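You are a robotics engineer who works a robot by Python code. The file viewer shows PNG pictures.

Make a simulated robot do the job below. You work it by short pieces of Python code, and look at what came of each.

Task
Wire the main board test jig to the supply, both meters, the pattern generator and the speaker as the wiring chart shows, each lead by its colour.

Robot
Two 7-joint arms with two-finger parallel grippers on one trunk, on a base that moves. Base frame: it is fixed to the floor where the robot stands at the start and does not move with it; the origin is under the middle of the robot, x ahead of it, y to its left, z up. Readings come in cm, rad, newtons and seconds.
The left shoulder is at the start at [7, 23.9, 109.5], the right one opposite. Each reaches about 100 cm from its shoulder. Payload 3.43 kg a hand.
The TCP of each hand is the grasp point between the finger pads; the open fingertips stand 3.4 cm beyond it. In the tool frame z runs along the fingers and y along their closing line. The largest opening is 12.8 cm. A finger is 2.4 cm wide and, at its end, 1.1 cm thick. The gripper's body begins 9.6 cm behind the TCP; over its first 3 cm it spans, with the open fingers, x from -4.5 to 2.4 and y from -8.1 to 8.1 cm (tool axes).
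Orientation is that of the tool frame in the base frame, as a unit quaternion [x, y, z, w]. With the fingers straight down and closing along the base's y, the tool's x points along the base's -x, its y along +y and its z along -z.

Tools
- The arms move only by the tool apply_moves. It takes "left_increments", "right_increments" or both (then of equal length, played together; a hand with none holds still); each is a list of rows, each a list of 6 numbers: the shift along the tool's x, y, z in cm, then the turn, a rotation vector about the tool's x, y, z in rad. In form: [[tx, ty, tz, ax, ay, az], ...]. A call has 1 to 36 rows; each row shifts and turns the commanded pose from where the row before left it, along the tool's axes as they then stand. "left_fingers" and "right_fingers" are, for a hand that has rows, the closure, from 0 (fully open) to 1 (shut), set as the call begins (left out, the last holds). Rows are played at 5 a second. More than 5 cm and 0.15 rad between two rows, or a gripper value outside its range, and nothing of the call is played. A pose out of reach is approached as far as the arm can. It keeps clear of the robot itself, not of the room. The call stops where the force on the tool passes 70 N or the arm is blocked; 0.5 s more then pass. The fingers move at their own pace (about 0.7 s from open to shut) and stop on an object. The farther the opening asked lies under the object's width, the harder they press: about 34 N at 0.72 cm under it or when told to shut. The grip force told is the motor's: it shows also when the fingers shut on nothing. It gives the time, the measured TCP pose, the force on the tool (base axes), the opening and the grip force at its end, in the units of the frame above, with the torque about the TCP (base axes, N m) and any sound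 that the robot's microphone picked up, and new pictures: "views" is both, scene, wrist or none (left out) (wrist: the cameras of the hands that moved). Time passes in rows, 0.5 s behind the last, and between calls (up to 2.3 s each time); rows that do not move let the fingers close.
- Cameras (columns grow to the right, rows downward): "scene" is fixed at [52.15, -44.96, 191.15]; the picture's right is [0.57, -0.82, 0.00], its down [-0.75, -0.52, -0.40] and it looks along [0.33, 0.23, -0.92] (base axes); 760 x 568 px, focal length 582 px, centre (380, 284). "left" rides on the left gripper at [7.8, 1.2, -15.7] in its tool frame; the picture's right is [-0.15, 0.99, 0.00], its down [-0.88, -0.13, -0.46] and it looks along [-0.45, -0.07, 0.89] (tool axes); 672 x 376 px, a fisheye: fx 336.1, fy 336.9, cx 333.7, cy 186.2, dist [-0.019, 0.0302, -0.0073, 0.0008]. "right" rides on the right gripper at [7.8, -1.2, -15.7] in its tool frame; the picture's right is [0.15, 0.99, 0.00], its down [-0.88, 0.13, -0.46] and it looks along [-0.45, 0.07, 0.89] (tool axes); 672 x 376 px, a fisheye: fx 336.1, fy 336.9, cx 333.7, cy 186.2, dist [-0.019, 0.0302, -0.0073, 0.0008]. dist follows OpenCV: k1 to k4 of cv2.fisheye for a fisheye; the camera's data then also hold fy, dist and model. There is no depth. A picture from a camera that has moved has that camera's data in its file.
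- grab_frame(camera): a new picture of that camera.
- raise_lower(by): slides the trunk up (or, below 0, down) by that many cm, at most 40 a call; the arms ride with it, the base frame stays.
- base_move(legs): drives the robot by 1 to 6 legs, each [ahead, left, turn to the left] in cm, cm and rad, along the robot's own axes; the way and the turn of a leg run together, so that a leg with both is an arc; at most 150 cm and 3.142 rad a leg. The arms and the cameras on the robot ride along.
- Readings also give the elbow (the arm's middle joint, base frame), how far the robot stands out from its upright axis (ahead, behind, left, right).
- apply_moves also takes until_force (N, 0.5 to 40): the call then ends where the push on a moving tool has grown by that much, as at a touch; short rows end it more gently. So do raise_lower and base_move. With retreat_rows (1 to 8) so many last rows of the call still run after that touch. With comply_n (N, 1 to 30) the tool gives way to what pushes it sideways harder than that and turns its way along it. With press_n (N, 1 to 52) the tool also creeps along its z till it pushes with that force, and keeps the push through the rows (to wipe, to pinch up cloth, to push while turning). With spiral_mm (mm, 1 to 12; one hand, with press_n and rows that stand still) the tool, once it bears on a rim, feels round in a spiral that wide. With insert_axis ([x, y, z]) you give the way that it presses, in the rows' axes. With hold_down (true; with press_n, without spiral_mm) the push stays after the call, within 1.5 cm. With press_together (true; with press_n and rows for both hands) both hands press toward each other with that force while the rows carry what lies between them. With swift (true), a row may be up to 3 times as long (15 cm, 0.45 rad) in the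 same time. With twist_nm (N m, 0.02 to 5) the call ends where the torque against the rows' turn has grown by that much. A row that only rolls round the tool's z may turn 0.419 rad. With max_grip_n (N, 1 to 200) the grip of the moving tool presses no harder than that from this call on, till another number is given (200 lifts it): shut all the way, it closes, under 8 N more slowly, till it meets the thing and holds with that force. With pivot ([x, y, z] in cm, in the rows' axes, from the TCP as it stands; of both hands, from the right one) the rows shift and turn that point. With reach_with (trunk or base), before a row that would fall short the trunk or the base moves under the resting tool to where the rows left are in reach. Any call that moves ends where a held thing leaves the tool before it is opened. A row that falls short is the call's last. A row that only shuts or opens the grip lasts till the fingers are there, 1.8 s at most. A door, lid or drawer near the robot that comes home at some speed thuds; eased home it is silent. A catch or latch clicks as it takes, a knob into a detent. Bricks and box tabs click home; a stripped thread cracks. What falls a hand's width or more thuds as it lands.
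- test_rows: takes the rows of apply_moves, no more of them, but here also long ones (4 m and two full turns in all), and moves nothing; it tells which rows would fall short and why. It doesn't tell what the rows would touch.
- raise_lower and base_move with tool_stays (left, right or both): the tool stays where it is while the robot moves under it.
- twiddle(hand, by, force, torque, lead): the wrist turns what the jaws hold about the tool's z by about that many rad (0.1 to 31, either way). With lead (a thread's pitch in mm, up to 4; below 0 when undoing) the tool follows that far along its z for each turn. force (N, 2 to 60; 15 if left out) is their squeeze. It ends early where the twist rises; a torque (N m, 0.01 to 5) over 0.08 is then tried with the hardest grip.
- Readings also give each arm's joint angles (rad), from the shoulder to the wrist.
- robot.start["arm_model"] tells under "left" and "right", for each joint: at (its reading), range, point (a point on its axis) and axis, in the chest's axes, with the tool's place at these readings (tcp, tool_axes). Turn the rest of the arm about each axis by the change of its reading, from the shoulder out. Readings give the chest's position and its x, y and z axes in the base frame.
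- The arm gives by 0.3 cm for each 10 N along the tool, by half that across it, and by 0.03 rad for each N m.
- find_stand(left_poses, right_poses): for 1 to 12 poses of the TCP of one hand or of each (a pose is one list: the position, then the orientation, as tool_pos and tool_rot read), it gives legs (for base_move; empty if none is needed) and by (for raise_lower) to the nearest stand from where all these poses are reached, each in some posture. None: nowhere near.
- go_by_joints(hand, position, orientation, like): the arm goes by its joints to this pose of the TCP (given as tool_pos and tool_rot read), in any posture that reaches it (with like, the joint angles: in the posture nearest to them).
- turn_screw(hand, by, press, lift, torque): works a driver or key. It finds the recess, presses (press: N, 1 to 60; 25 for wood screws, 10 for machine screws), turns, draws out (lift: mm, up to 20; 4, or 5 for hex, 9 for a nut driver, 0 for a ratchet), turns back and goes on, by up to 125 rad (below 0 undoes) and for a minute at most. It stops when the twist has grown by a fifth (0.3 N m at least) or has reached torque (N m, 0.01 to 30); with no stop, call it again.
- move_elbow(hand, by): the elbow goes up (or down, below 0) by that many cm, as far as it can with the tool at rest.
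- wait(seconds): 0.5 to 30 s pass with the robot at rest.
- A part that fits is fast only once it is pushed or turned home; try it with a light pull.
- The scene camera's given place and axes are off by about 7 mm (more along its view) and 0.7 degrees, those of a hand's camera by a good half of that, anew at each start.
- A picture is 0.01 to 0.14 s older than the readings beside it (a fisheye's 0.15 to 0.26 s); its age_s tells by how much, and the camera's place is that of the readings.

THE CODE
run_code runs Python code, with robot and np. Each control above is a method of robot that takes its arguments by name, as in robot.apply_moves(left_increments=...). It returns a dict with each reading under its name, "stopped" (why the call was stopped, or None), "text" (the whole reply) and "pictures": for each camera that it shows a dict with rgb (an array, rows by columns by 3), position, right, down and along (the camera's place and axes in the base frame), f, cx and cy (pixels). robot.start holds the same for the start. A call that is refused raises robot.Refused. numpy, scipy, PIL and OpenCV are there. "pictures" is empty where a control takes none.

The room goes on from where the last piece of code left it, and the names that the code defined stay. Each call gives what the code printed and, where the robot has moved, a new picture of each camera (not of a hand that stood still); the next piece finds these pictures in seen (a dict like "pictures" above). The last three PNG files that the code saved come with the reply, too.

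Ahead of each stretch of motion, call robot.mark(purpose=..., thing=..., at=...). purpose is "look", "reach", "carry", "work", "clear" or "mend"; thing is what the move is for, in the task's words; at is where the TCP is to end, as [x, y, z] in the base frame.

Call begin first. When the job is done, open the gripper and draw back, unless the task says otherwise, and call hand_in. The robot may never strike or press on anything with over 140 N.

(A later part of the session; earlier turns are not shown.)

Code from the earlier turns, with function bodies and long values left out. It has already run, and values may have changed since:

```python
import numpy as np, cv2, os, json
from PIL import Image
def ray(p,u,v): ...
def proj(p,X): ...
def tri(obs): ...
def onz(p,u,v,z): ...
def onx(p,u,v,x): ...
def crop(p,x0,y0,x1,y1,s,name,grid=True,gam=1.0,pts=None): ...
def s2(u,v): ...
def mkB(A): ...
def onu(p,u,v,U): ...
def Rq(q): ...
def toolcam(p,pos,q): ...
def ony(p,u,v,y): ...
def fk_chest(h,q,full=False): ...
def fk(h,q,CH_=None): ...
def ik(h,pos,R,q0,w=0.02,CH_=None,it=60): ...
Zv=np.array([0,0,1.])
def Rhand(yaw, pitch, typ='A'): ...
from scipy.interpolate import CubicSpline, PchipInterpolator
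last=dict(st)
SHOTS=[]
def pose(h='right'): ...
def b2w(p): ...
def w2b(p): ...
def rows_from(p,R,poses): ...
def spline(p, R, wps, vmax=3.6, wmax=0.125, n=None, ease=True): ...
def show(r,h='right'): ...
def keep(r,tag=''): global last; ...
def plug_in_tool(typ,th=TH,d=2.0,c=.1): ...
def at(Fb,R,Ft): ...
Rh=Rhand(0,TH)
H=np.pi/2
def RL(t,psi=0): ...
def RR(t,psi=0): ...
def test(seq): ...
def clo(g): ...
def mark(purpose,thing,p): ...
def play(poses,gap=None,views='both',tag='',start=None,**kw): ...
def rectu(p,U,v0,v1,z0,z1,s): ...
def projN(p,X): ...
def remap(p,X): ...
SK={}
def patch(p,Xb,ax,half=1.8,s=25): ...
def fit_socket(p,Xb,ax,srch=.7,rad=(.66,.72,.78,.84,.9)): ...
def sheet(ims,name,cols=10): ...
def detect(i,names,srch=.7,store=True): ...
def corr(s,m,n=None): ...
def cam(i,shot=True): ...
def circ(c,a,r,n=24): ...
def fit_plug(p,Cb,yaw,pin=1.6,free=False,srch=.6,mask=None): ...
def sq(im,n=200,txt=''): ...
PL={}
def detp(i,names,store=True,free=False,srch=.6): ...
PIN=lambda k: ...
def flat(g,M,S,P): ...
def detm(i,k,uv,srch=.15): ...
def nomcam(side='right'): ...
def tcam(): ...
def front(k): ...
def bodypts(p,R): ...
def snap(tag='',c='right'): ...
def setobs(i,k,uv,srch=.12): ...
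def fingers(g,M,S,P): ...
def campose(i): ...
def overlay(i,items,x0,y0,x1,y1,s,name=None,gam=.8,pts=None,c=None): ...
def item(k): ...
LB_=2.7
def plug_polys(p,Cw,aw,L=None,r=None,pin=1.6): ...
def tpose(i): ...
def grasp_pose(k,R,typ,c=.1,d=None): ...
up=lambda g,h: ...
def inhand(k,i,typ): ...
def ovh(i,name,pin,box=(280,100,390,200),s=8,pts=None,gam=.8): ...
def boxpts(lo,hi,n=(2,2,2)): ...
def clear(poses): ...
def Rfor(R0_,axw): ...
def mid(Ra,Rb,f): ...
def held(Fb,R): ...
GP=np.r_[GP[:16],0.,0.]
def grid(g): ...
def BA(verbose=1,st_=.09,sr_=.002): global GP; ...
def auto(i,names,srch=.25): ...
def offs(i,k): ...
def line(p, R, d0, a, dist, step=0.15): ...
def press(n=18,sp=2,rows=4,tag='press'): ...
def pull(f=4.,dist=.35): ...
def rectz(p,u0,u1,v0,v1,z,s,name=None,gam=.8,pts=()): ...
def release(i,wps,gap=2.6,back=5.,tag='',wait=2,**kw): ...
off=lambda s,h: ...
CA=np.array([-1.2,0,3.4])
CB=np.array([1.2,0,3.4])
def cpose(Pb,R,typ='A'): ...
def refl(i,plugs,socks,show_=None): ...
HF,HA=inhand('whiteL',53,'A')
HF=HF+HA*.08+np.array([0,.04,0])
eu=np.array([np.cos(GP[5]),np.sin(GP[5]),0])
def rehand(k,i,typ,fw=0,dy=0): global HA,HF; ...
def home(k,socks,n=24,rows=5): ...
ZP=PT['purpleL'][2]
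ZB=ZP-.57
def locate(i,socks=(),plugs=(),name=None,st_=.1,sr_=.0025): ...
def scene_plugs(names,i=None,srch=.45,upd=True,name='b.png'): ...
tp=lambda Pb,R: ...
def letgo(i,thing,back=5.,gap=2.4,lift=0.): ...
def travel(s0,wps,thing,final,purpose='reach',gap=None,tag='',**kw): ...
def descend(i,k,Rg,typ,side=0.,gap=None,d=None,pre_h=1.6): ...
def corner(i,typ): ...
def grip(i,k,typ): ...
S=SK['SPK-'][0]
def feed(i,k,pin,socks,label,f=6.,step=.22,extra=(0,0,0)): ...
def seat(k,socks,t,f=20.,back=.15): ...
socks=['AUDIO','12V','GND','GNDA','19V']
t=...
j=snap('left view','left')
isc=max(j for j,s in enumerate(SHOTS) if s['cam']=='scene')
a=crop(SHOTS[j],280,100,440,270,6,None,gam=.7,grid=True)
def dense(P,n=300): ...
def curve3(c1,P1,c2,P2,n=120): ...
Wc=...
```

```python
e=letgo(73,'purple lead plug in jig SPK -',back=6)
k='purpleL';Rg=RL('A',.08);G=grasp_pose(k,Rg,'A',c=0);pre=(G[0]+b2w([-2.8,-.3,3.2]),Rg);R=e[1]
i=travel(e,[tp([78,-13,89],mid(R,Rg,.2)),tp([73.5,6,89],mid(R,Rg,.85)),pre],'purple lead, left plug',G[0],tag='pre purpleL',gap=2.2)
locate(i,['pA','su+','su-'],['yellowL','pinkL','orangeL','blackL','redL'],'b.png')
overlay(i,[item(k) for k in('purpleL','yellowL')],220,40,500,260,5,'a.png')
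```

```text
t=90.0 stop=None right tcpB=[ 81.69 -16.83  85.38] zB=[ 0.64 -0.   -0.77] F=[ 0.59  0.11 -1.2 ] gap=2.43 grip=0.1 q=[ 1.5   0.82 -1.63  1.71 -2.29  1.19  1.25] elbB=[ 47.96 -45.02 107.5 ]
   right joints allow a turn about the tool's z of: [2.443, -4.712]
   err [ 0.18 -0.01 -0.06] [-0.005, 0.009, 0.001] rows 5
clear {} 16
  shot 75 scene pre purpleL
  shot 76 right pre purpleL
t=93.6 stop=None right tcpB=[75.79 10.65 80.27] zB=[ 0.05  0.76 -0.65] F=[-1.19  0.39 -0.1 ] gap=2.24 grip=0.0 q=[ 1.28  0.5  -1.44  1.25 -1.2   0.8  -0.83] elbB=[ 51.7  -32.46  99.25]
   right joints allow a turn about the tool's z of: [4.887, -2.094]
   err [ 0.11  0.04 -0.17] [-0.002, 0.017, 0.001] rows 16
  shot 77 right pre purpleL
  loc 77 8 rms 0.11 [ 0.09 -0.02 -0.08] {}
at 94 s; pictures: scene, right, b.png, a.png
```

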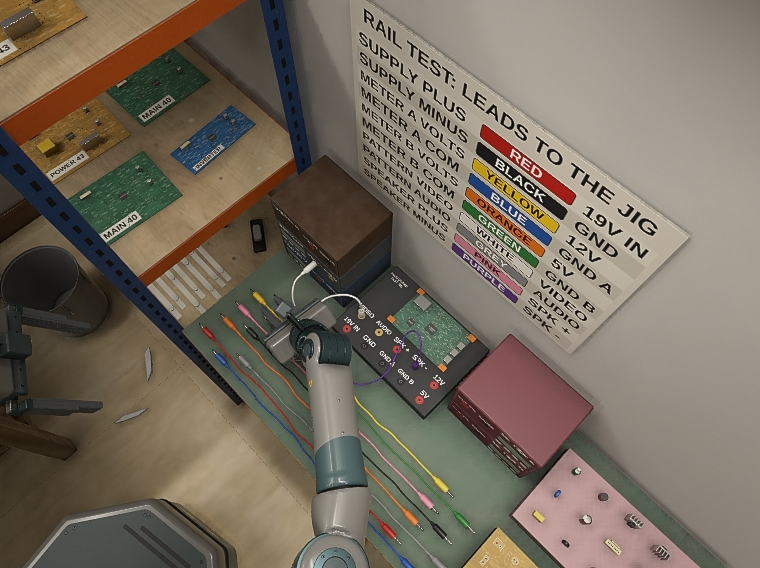

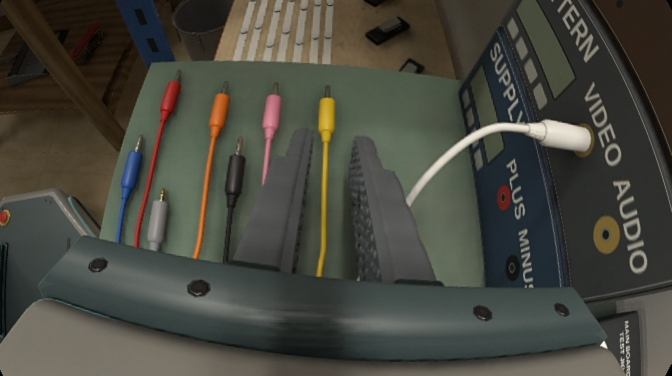

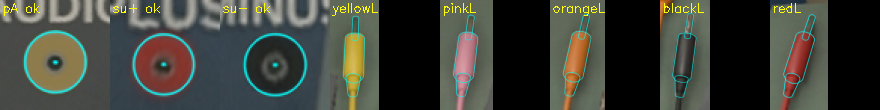

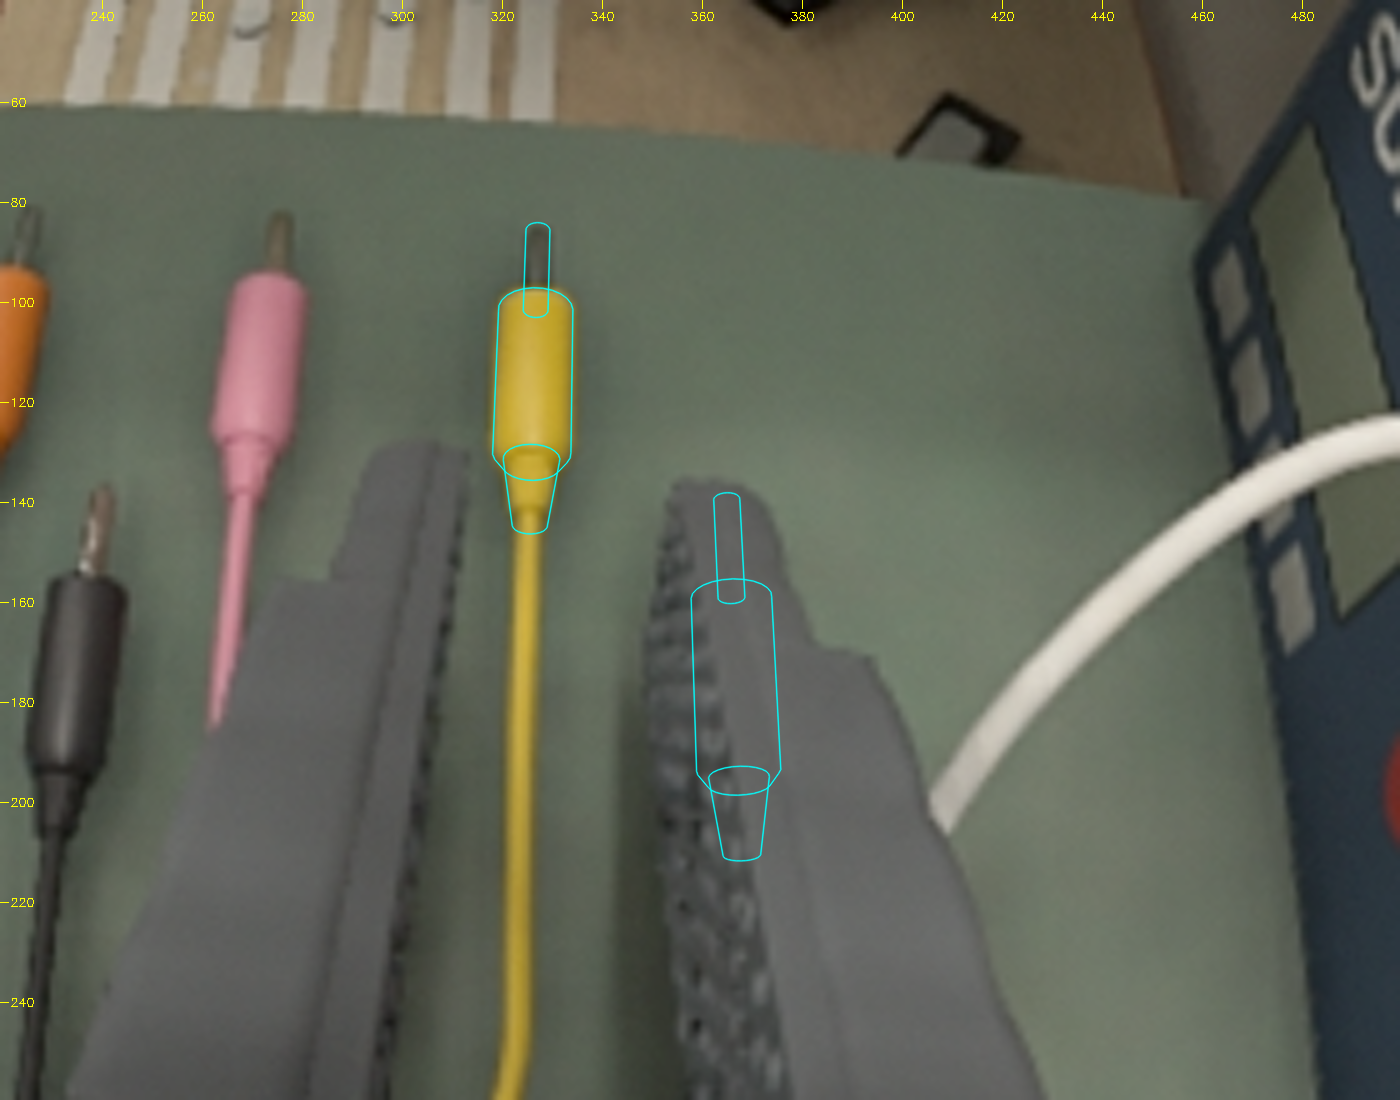

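```python
def refit(i,k,srch=.25):
    C,y,z,q,im=fit_plug(cam(i),*PL[k],pin=PIN(k),srch=srch);print(k,C,round(y,3),z[:2],round(q,1));PL[k]=[C,y]
def inspect_touch(i,k,typ,name='a.png',gap=None):
    p,R=tpose(i);c=corner(i,typ);g=(gap or last['right_finger_gap'])/2;cs=[w2b(p+R@((CA if typ=='A' else CB)+[0,y,0])) for y in(-g-1.05,-g,g,g+1.05)]
    C,y=PL[k];a=np.array([np.cos(y),np.sin(y),0]);print('d',round(float((C+a*LB_/2-c)@a),2),'side',round(float(np.cross(a,c-C)[2]),2))
    overlay(i,[item(k)],260,90,410,220,7,name,pts=[proj(cam(i),b2w(q)) for q in cs]);return c[2]-ZB
i=descend(77,'purpleL',Rg,'A',pre_h=1.9)
locate(i,['pA','su+','su-'],['yellowL','pinkL','orangeL','blackL'],'b.png');refit(i,'purpleL');h=inspect_touch(i,'purpleL','A')
```

```text
t=97.8 stop=stopped in row 11 (right hand): the force on the tool changed by as much as was asked; the commanded pose now lies on the row's line, as far along as the tool got right tcpB=[78.68 10.87 77.01] zB=[ 0.07  0.76 -0.64] F=[-0.84  0.15  1.7 ] gap=2.23 grip=0.0 q=[ 1.24  0.42 -1.39  1.07 -1.17  0.83 -0.98] elbB=[ 51.6  -29.56  97.39]
   right joints allow a turn about the tool's z of: [4.887, -1.92] | stopped in row 11 (right hand): the force on the tool changed by as much as was asked; the commanded pose now lies on the row's line, as far along as the tool got
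   err [ 0.2  -0.04  0.17] [-0.002, -0.004, -0.003] rows 11
  shot 78 right touch purpleL
  loc 78 7 rms 0.14 [0.11 0.09 0.09] {}
purpleL [78.53 13.34 74.7 ] 1.574 [-0.09  0.06] 19.7
corner [78.78 12.69 74.03] above mat -0.11
d 2.0 side -0.24
at 98 s; pictures: scene, right, b.png, a.png
```

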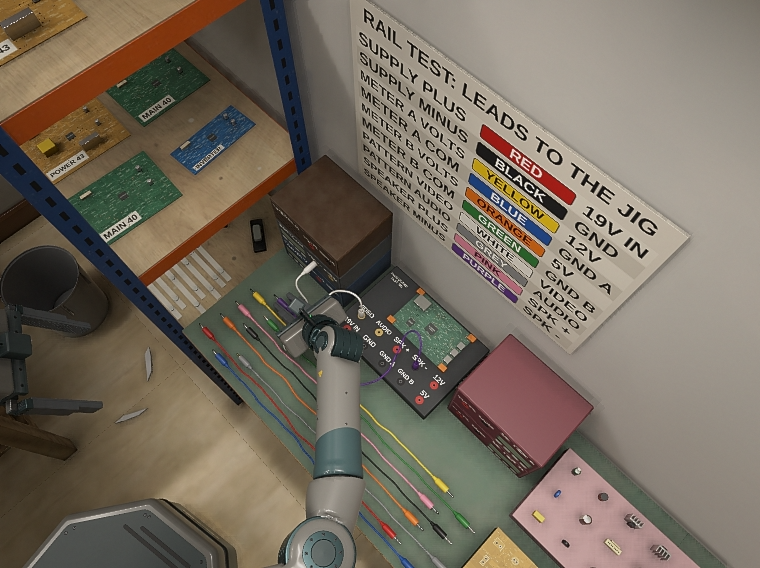

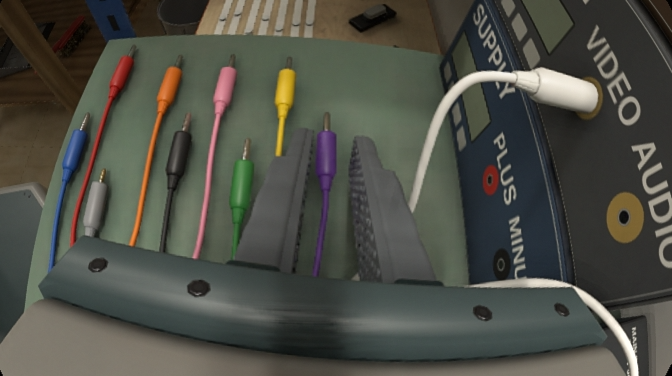

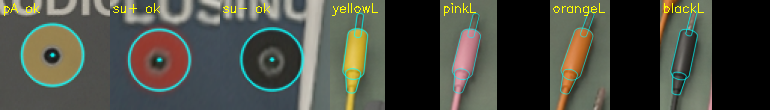

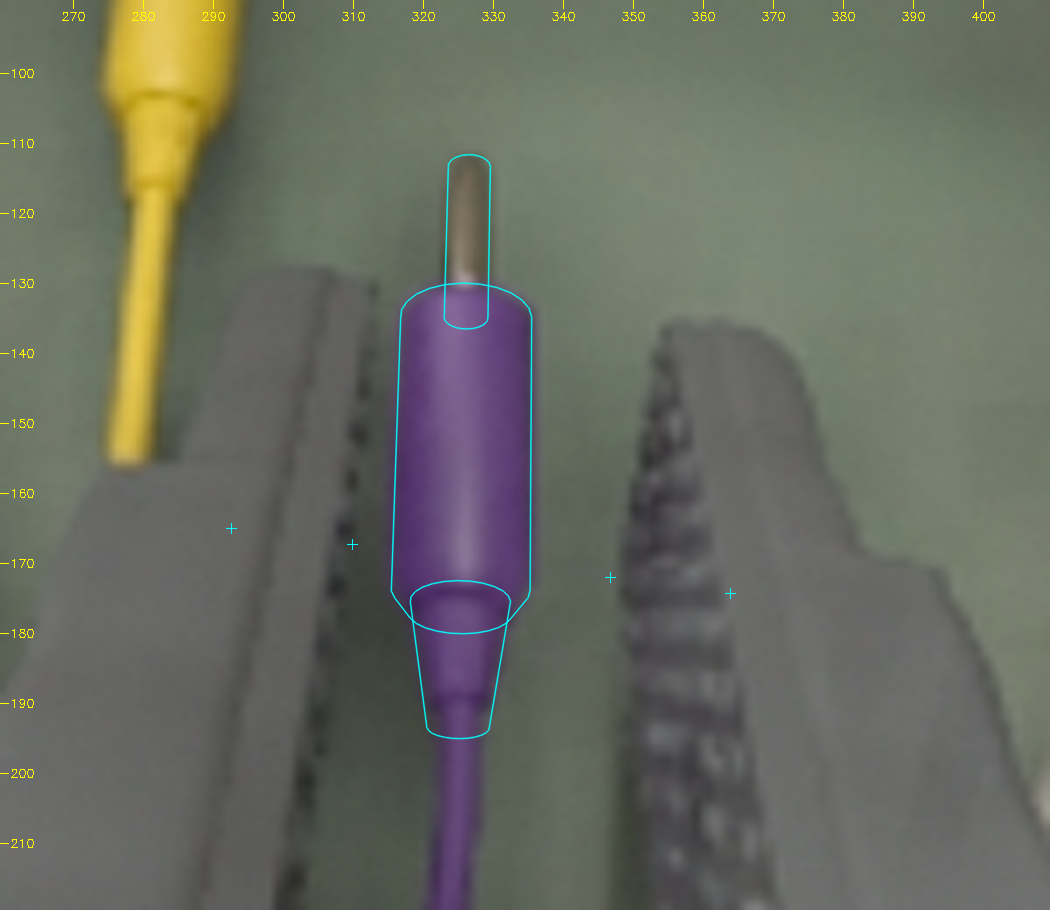

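```python
j=grip(78,'purpleL','A');ovh(j,'c.png',1.6)
assert .99<last['right_finger_gap']<1.1
eu=np.array([np.cos(GP[5]),np.sin(GP[5]),0])
p,R=tpose(78);Rh_=Rfor(Rh,b2w(eu));S=SK['sp-'][0];print(S)
wps=[(p+b2w([-1.2,-.5,3]),R),held([76.5,11,84],mid(R,Rh_,.45)),held(S-eu*5.5+[0,.5,-.8],mid(R,Rh_,.95)),held(S-eu*2.2,Rh_)]
i=travel((p,R),wps,'purple lead plug to speaker MINUS',held(S,Rh_)[0],'carry',tag='at sp-')
locate(i,['sp+','sp-','pA','AUDIO','SPK+','12V','5V','GND','GNDA','19V','GNDB'],[],'b.png');offs(i,'sp-')
ovh(i,'a.png',1.6,box=(290,80,380,200),pts=[proj(cam(i),b2w(S))])
```

```text
t=98.8 stop=None right tcpB=[78.66 10.87 77.01] zB=[ 0.06  0.76 -0.65] F=[ 0.76 -0.26  0.9 ] gap=1.02 grip=34.1 q=[ 1.24  0.42 -1.39  1.07 -1.17  0.83 -0.98] elbB=[ 51.6  -29.56  97.39]
   right joints allow a turn about the tool's z of: [4.887, -1.92]
   err [ 0.05  0.01 -0.12] [-0.003, 0.003, -0.004] rows 3
  shot 79 right grip purpleL
HF [0.59 0.   4.48] [ 0.64 -0.    0.77]
[87.11  6.3  92.9 ]
clear {'Lstack': (2.5, 0)} 15
  shot 80 scene at sp-
  shot 81 right at sp-
t=102.6 stop=None right tcpB=[80.92  6.34 95.5 ] zB=[ 0.76 -0.01 -0.65] F=[ 0.04 -0.2   0.6 ] gap=1.02 grip=33.9 q=[ 1.55  0.36 -1.49  1.59 -2.45  1.51  1.42] elbB=[ 54.21 -26.51 108.42]
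   right joints allow a turn about the tool's z of: [1.92, -4.887]
   err [-0.18 -0.    0.18] [-0.0, 0.003, -0.004] rows 15
  shot 82 right at sp-
  loc 82 8 rms 0.1 [ 0.02 -0.05 -0.07] {}
front [84.69  6.26 93.14] axis [1.0, -0.01, -0.002] dist along 2.43 lateral need [ 0.    0.07 -0.24]
at 103 s; pictures: scene, right, c.png, b.png, a.png
```

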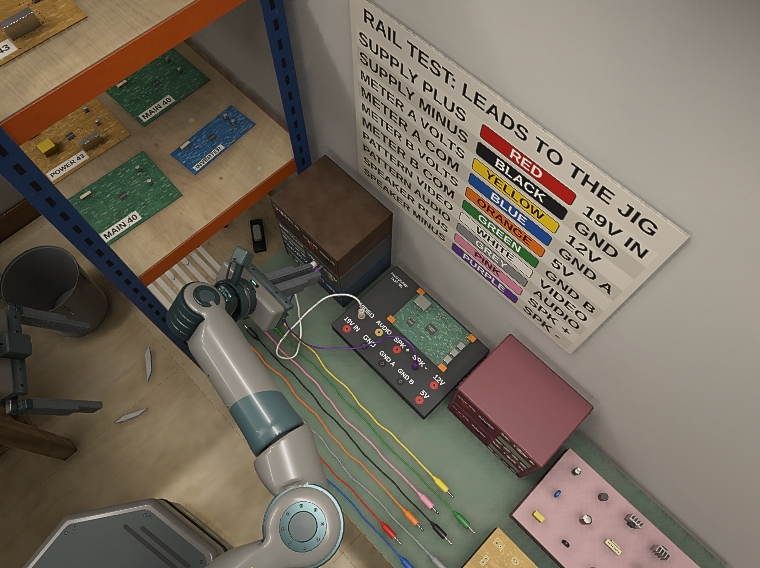

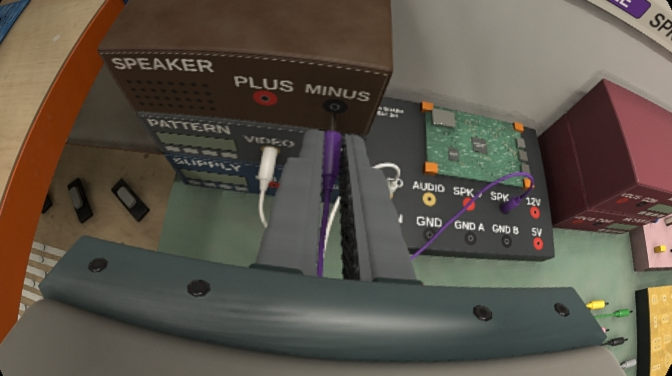

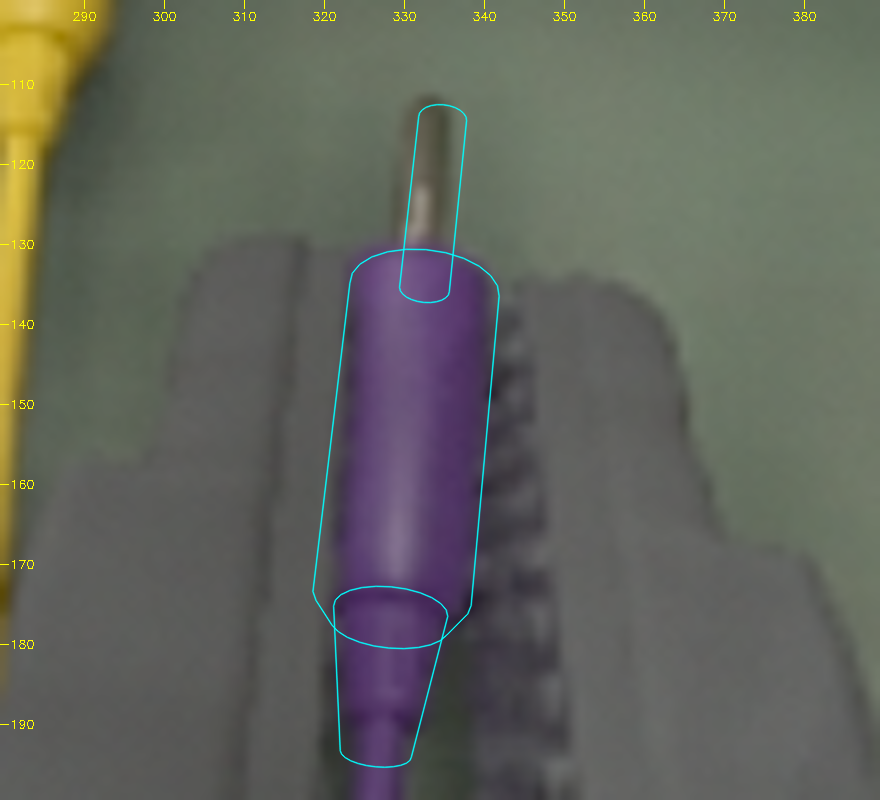

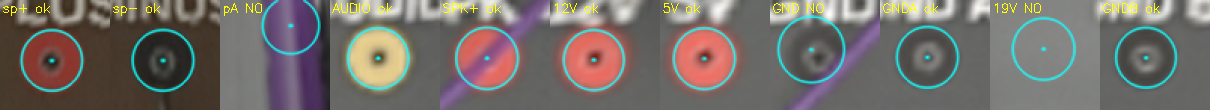

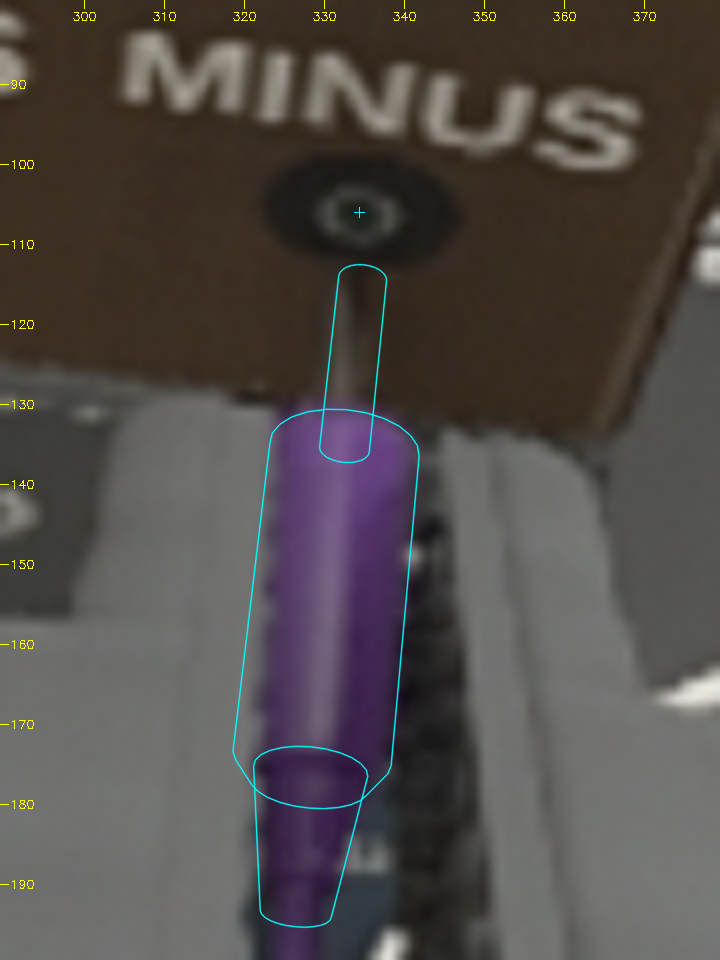

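```python
def tipshift(px,pin=1.6):
    # pin tip seen px pixels right of the model: yaw the in-hand axis about the grip
    global HF,HA
    dy=px*21./336;g=HF-HA*1.9;a=HA+np.array([0,dy/(1.9+pin),0]);HA=a/np.linalg.norm(a);HF=g+HA*1.9
def insert(i,k,pin,socks,label,f=20.,back=.3,extra=(0,0,0)):
    p,R=tpose(i);a=eu if SK[k][1]==0 else np.array([0,0,-1.]);S=SK[k][0]
    T=w2b(p+R@(HF+HA*pin));t=(S-T)@a;d=S-(T+a*t)+np.array(extra);print('tip gap',round(t,2),'side',d)
    ds=[max(t-.45,0.)*.6,max(t-.3,0.)];x=ds[-1]
    while x<t+pin+2.1:x+=.24;ds.append(x)
    poses=[(p+b2w(d+a*x),R) for x in ds];rows=rows_from(p,R,poses)+[[*map(float,-(R.T@b2w(a))*back),0,0,0],[0]*6]
    mark('work',label,held(S,R)[0])
    r=robot.apply_moves(right_increments=rows,until_force=f,retreat_rows=2,views='none');keep(r);show(r)
    j=snap('home '+k);locate(j,socks);d,t=offs(j,k);return j,t,r
tipshift(-1.5)
j,t,r=insert(82,'sp-',1.6,['sp+','AUDIO','12V','5V','GNDA','GNDB'],'push purple lead plug into speaker MINUS')
ovh(j,'a.png',1.6,box=(290,90,380,200),pts=[proj(cam(j),b2w(S))])
```

```text
tip gap 0.83 side [-0.   -0.03 -0.24]
t=105.5 stop=None right tcpB=[81.78  6.26 95.07] zB=[ 0.77 -0.01 -0.64] F=[-0.32 -0.98 -0.3 ] gap=1.02 grip=34.0 q=[ 1.55  0.35 -1.49  1.57 -2.46  1.5   1.41] elbB=[ 54.07 -26.24 108.11]
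   right joints allow a turn about the tool's z of: [1.92, -4.887] | a touch in row 9; it went on from row 20
  shot 83 right home sp-
  loc 83 6 rms 0.13 [-0.03 -0.06 -0.05] {}
front [85.38  6.38 92.72] axis [1.0, 0.02, 0.001] dist along 1.73 lateral need [ 0.   -0.12  0.17]
at 106 s; pictures: scene, right, a.png
```

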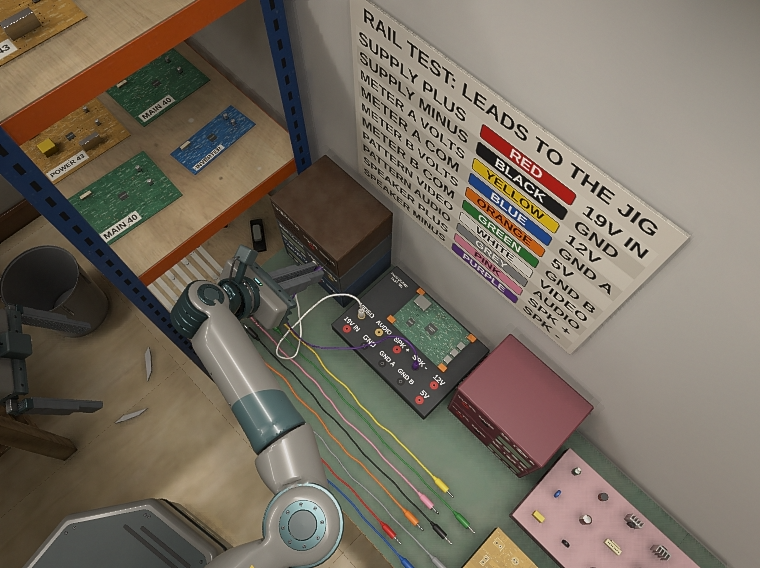

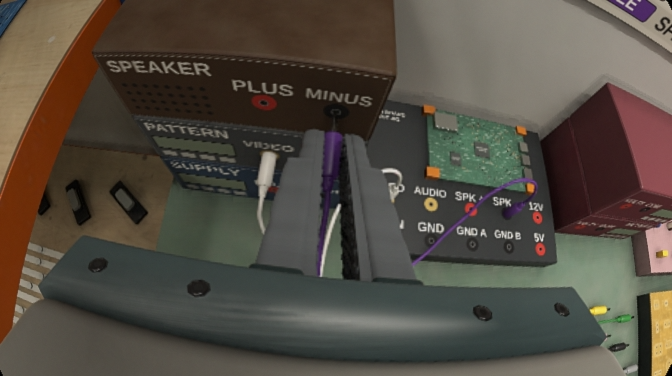

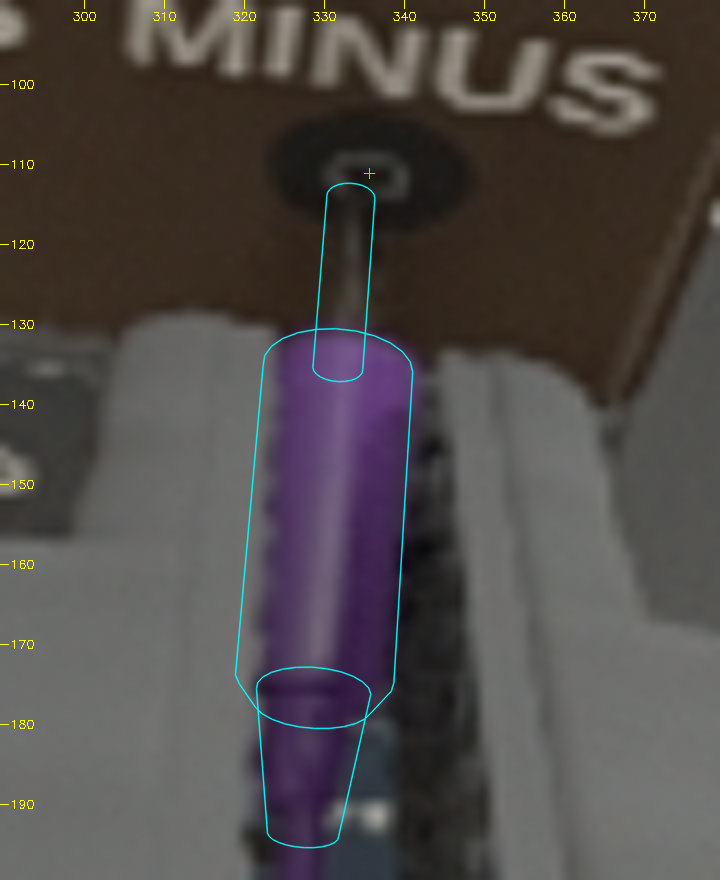

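```python
tipshift(.6)
def feed(i,k,pin,socks,label,f=6.,step=.22,extra=(0,0,0),lead=1):
    p,R=tpose(i);a=eu if SK[k][1]==0 else np.array([0,0,-1.]);S=SK[k][0]
    T=w2b(p+R@(HF+HA*pin));t=(S-T)@a;d=S-(T+a*t)+np.array(extra);print('tip gap',round(t,2),'side',d)
    x=max(t-.35,0.);ds=[x]*lead
    while x<t+pin-.1:x+=step;ds.append(x)
    if label:mark('work',label,held(S,R)[0])
    r=play([(p+b2w(d+a*x),R) for x in ds],start=(p,R),until_force=f,tag='in '+k,views='none');j=snap('in '+k)
    locate(j,socks);d,t=offs(j,k);return j,t
def seat(k,socks,t,f=20.,back=.3):
    n=int(np.ceil((t+2.2)/.22));rows=[[*map(float,HA*.22),0,0,0]]*n+[[*map(float,-HA*back),0,0,0],[0]*6]
    r=robot.apply_moves(right_increments=rows,until_force=f,retreat_rows=2,views='none');keep(r);show(r)
    j=snap('home '+k);locate(j,socks);d,t=offs(j,k);return j,t,r
socks=['sp+','AUDIO','12V','5V','GNDA','GNDB']
j,t=feed(83,'sp-',1.6,socks,'push purple lead plug into speaker MINUS')
if t<1.25:j,t,r=seat('sp-',socks,t)
ovh(j,'a.png',1.6,box=(290,90,380,200),pts=[proj(cam(j),b2w(S))])
```

```text
tip gap 0.13 side [-0.   -0.08  0.17]
t=107.9 stop=stopped in row 9 (right hand): the force on the tool changed by as much as was asked; the commanded pose now lies on the row's line, as far along as the tool got right tcpB=[82.9   6.41 95.2 ] zB=[ 0.77 -0.01 -0.64] F=[-0.06  1.41 -0.2 ] gap=1.02 grip=33.5 q=[ 1.55  0.35 -1.48  1.52 -2.45  1.47  1.38] elbB=[ 53.96 -25.79 108.02]
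   right joints allow a turn about the tool's z of: [1.92, -4.887] | stopped in row 9 (right hand): the force on the tool changed by as much as was asked; the commanded pose now lies on the row's line, as far along as the tool got
   err [-0.42  0.14 -0.12] [-0.0, 0.002, -0.001] rows 9
  shot 84 right in sp-
  loc 84 6 rms 0.07 [-0.01 -0.01 -0.06] {}
front [86.6   6.34 92.94] axis [1.0, 0.008, -0.0] dist along 0.51 lateral need [ 0.   -0.04 -0.05]
t=110.4 stop=None right tcpB=[83.35  6.41 95.2 ] zB=[ 0.77 -0.01 -0.64] F=[0.63 2.05 2.9 ] gap=1.02 grip=33.7 q=[ 1.55  0.34 -1.48  1.5  -2.46  1.46  1.36] elbB=[ 54.27 -25.34 108.27]
   right joints allow a turn about the tool's z of: [1.92, -4.887] | a touch in row 8; it went on from row 14 | heard: snap
  shot 85 right home sp-
  loc 85 6 rms 0.19 [ 0.1  -0.1  -0.13] {}
front [87.04  6.31 93.02] axis [1.0, 0.007, 0.001] dist along 0.07 lateral need [ 0.   -0.01 -0.12]
at 110 s; pictures: scene, right, a.png
```

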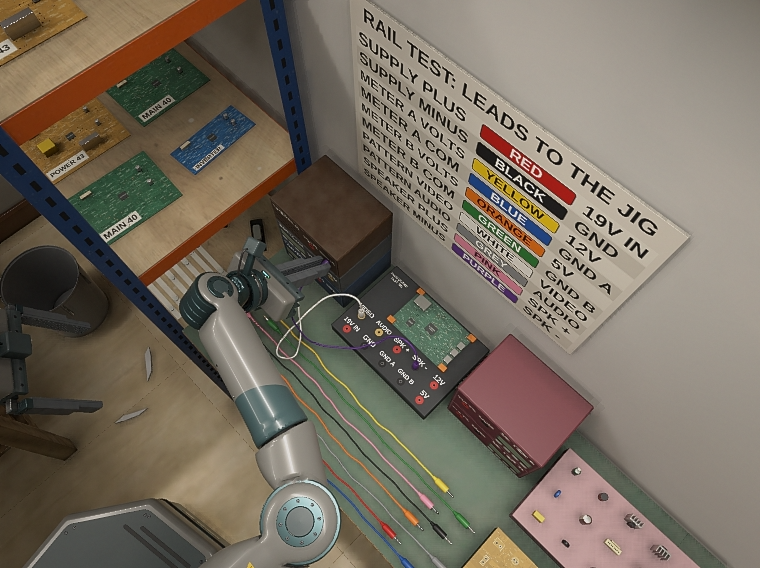

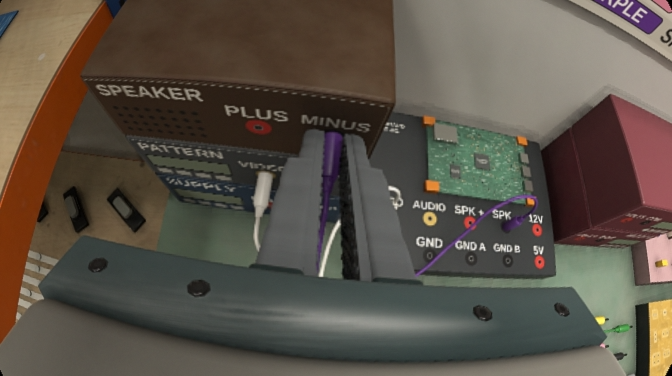

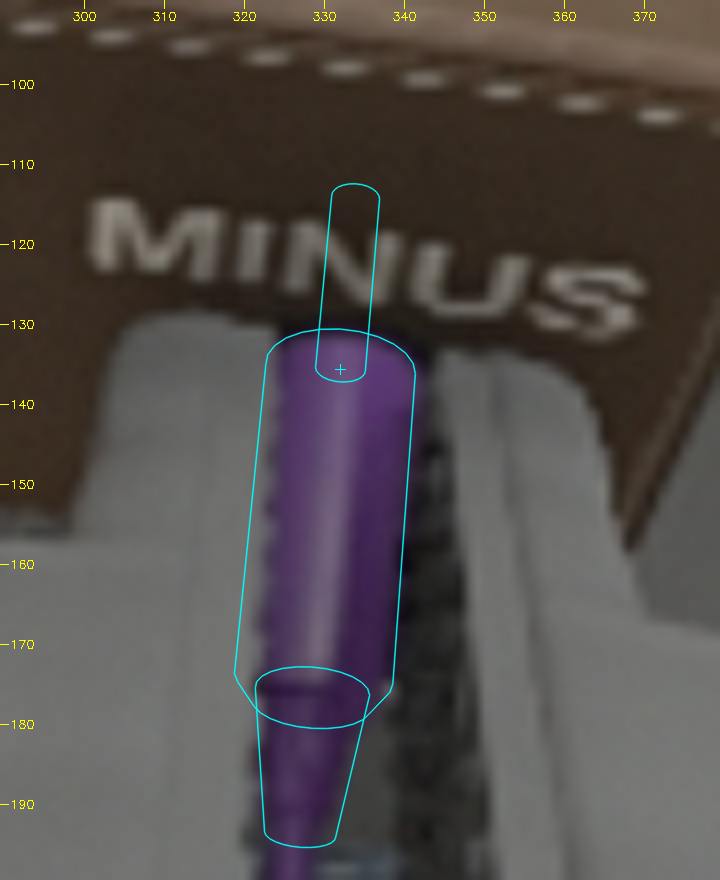

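```python
scene_plugs(['yellowR','greenR','pinkR','blackR'],name='c.png')
e=letgo(85,'purple lead plug in speaker MINUS',back=5.5)
k='yellowR';Rg=RR('B');G=grasp_pose(k,Rg,'B',c=0);pre=(G[0]+b2w([.2,1.2,3.5]),Rg);R=e[1]
i=travel(e,[tp([76,-4,96],mid(R,Rg,.2)),tp([75,-26,89],mid(R,Rg,.8)),pre],'yellow lead, right plug',G[0],tag='pre yellowR',gap=1.9)
locate(i,['BV','BC'],['yellowR','greenR','blackR','pinkR','orangeR'],'b.png')
rectz(cam(i),69,80,-46,-28,ZB+.3,50,'a.png')
```

```text
yellowR [ 75.35 -35.89  74.7 ] -1.57 moved [-0.03 -0.01] 25.0
greenR [ 73.5  -42.74  74.71] -1.573 moved [0.01 0.02] 15.0
pinkR [ 71.24 -35.86  74.71] -1.587 moved [-0.03 -0.01] 19.5
blackR [ 69.15 -40.99  74.69] -1.577 moved [-0.01 -0.02] 23.6
t=112.1 stop=None right tcpB=[79.14  6.35 98.8 ] zB=[ 0.77 -0.02 -0.64] F=[-0.37  0.34 -0.9 ] gap=2.45 grip=0.1 q=[ 1.59  0.36 -1.45  1.65 -2.42  1.59  1.42] elbB=[ 54.08 -26.39 109.79]
   right joints allow a turn about the tool's z of: [1.92, -4.887]
   err [ 0.13 -0.02 -0.17] [-0.003, -0.001, -0.006] rows 5
clear {} 20
  shot 86 scene pre yellowR
  shot 87 right pre yellowR
t=116.7 stop=None right tcpB=[ 75.59 -32.36  80.35] zB=[-0.   -0.76 -0.64] F=[0.4  0.58 0.5 ] gap=1.95 grip=0.0 q=[ 1.67  0.53 -2.19  1.26 -1.85  1.75 -0.65] elbB=[ 52.52 -34.12 111.18]
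   right joints allow a turn about the tool's z of: [3.665, -2.269]
   err [ 0.01 -0.06 -0.39] [0.003, 0.005, -0.001] rows 20
  shot 88 right pre yellowR
  loc 88 7 rms 0.79 [-0.05  0.28  0.03] {'greenR': [1.9, -2.1]}
at 117 s; pictures: scene, right, c.png, b.png, a.png
```

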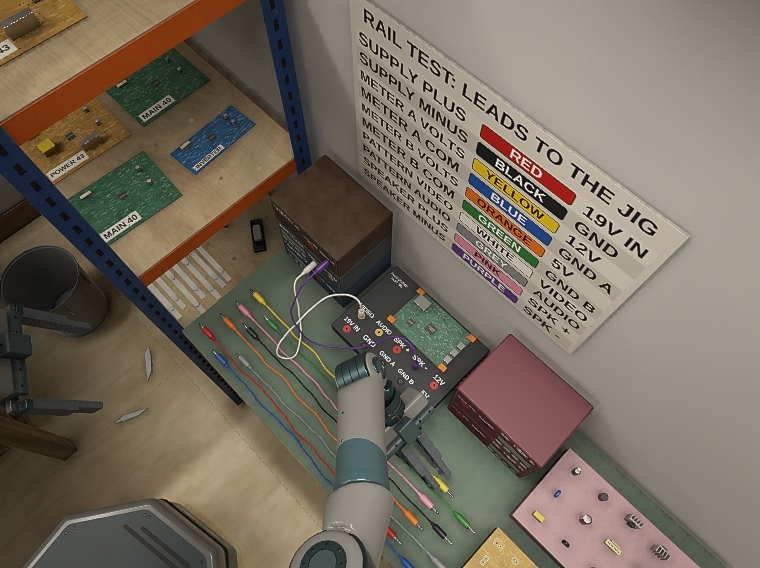

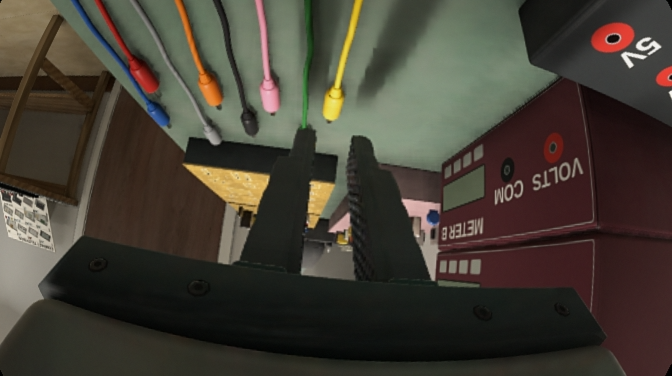

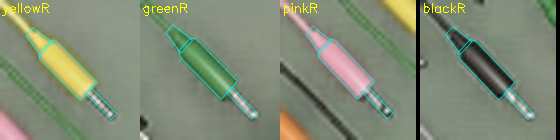

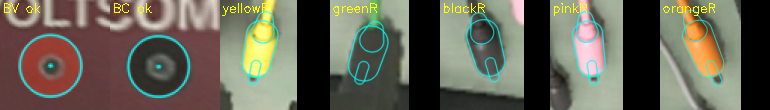

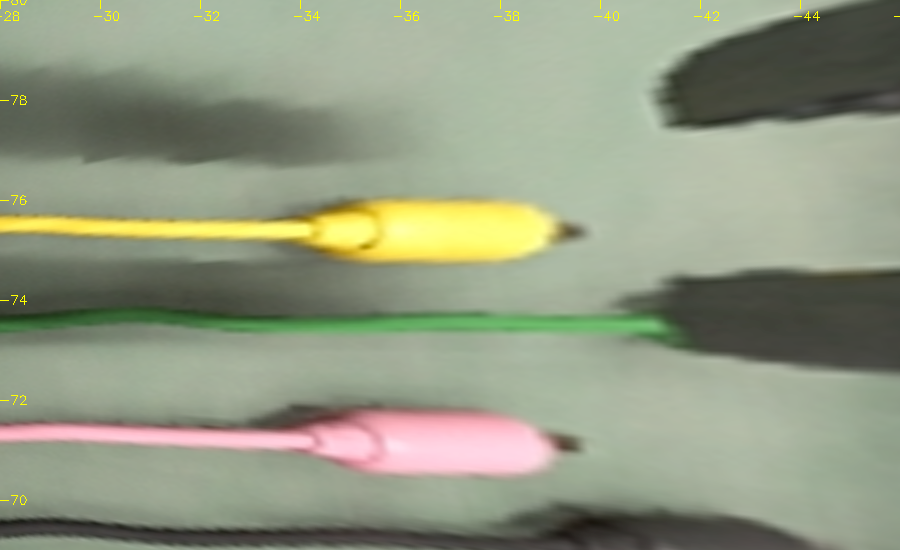

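```python
def descend_push(i,k,Rg,typ,push=.32,d=None,sgn=1,gap=None):
    p,R=tpose(i);G=grasp_pose(k,Rg,typ,c=0,d=d);l=Rg[:,1]*np.sign(w2b(Rg[:,1])[0])*sgn;g=(gap or last['right_finger_gap'])/2
    o=lambda s,h:(G[0]+l*(g+s)+Zv*h,Rg);e=-.57+push
    ps=spline(p,R,[o(-.76,1.8),o(-.76,1.0)],vmax=1.5,ease=False)+[o(-.7,.7),o((e-.7)/2,.6),o(e,.55)]+[o(e,h) for h in[.35,.2,.1,0,-.1,-.2,-.3,-.4]]
    r=play(ps,start=(p,R),gap=gap,until_force=4.,tag='touch '+k,views='none');return snap('touch '+k)
locate(88,['BV','BC'],['yellowR','blackR','pinkR','orangeR'])
i=descend_push(88,'yellowR',Rg,'B')
locate(i,['BV','BC'],['blackR','pinkR','orangeR'],'b.png');refit(i,'yellowR',.4);h=inspect_touch(i,'yellowR','B')
```

```text
loc 88 6 rms 0.22 [-0.04  0.27  0.02] {}
t=119.3 stop=stopped in row 8 (right hand): the force on the tool changed by as much as was asked; the commanded pose now lies on the row's line, as far along as the tool got right tcpB=[ 75.87 -33.44  77.76] zB=[ 0.   -0.77 -0.64] F=[0.26 0.76 0.5 ] gap=1.95 grip=0.0 q=[ 1.63  0.53 -2.2   1.23 -1.87  1.71 -0.65] elbB=[ 52.61 -34.27 109.52]
   right joints allow a turn about the tool's z of: [3.84, -2.269] | stopped in row 8 (right hand): the force on the tool changed by as much as was asked; the commanded pose now lies on the row's line, as far along as the tool got
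   err [-0.24  0.07  0.92] [-0.003, -0.002, -0.001] rows 13
  shot 89 right touch yellowR
  loc 89 5 rms 0.26 [0.05 0.   0.14] {}
yellowR [ 75.47 -35.94  74.7 ] -1.556 [ 0.09 -0.05] 24.9
corner [ 75.89 -35.33  74.8 ] above mat 0.66
d 1.95 side 0.43
at 119 s; pictures: scene, right, b.png, a.png
```

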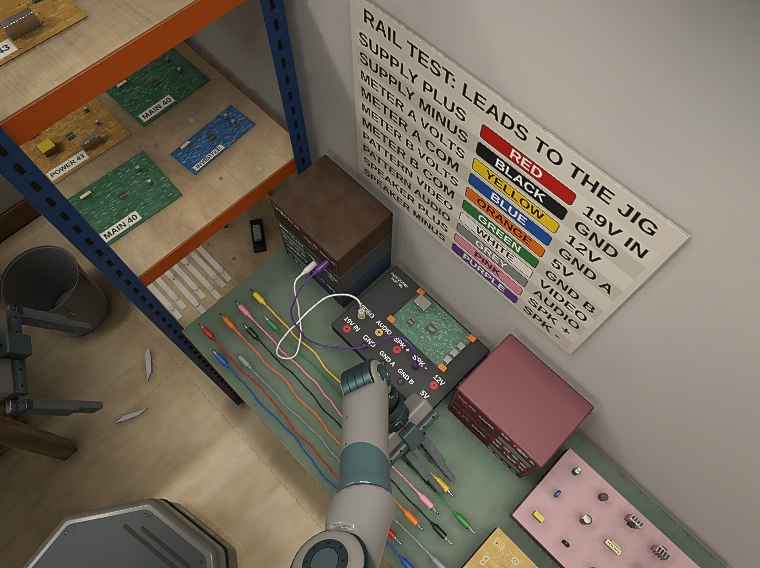

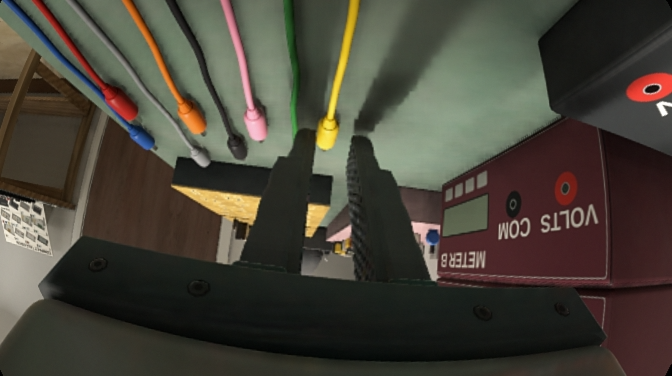

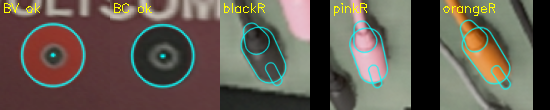

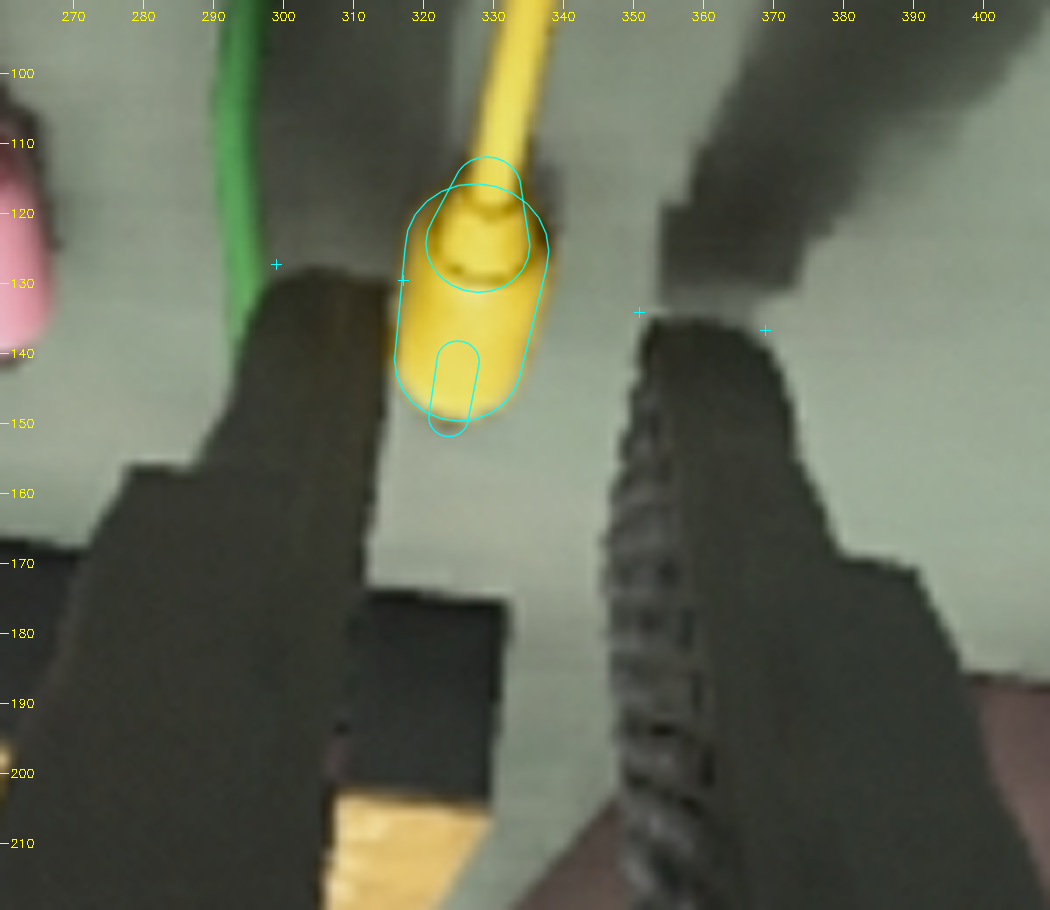

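```python
def sink(i,k,typ,side=0.,fw=0.):
    p,R=tpose(i);h=corner(i,typ)[2]-ZB;l=R[:,1]*np.sign(w2b(R[:,1])[0]);a=R[:,2]*[1,1,0];a/=np.linalg.norm(a)
    ps=[(p+l*side+a*fw-Zv*x,R) for x in np.arange(0 if (side or fw) else .15,h+.5,.15)]
    r=play(ps,start=(p,R),until_force=4.,tag='touch '+k,views='none');return snap('touch '+k)
i=sink(89,'yellowR','B',side=-.03)
locate(i,['BV','BC'],['blackR','pinkR','orangeR']);refit(i,'yellowR',.2);h=inspect_touch(i,'yellowR','B','c.png')
if h<.1:
    j=grip(i,'yellowR','B');ovh(j,'a.png',1.6)
```

```text
corner [ 75.89 -35.33  74.8 ] above mat 0.66
t=121.7 stop=stopped in row 8 (right hand): the force on the tool changed by as much as was asked; the commanded pose now lies on the row's line, as far along as the tool got right tcpB=[ 75.88 -33.48  77.  ] zB=[ 0.   -0.77 -0.64] F=[ 0.5  -0.52  0.1 ] gap=1.92 grip=0.0 q=[ 1.62  0.53 -2.2   1.22 -1.87  1.71 -0.65] elbB=[ 52.61 -33.92 109.19]
   right joints allow a turn about the tool's z of: [3.84, -2.269] | stopped in row 8 (right hand): the force on the tool changed by as much as was asked; the commanded pose now lies on the row's line, as far along as the tool got
   err [0.02 0.02 0.15] [-0.003, -0.001, 0.0] rows 8
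  shot 90 right touch yellowR
  loc 90 5 rms 0.27 [-0.01 -0.05  0.09] {}
yellowR [ 75.48 -35.97  74.7 ] -1.554 [ 0.01 -0.03] 25.8
corner [ 75.88 -35.28  74.09] above mat -0.05
d 2.03 side 0.42
t=122.7 stop=None right tcpB=[ 75.84 -33.47  77.16] zB=[ 0.   -0.76 -0.64] F=[-1.33  0.05  0.  ] gap=1.03 grip=33.5 q=[ 1.62  0.53 -2.19  1.23 -1.88  1.7  -0.64] elbB=[ 52.64 -34.1  109.35]
   right joints allow a turn about the tool's z of: [3.84, -2.269]
   err [-0.05 -0.03 -0.02] [0.005, -0.008, -0.002] rows 3
  shot 91 right grip yellowR
HF [-0.58  0.    4.57] [-0.64  0.    0.77]
at 123 s; pictures: scene, right, c.png, a.png
```

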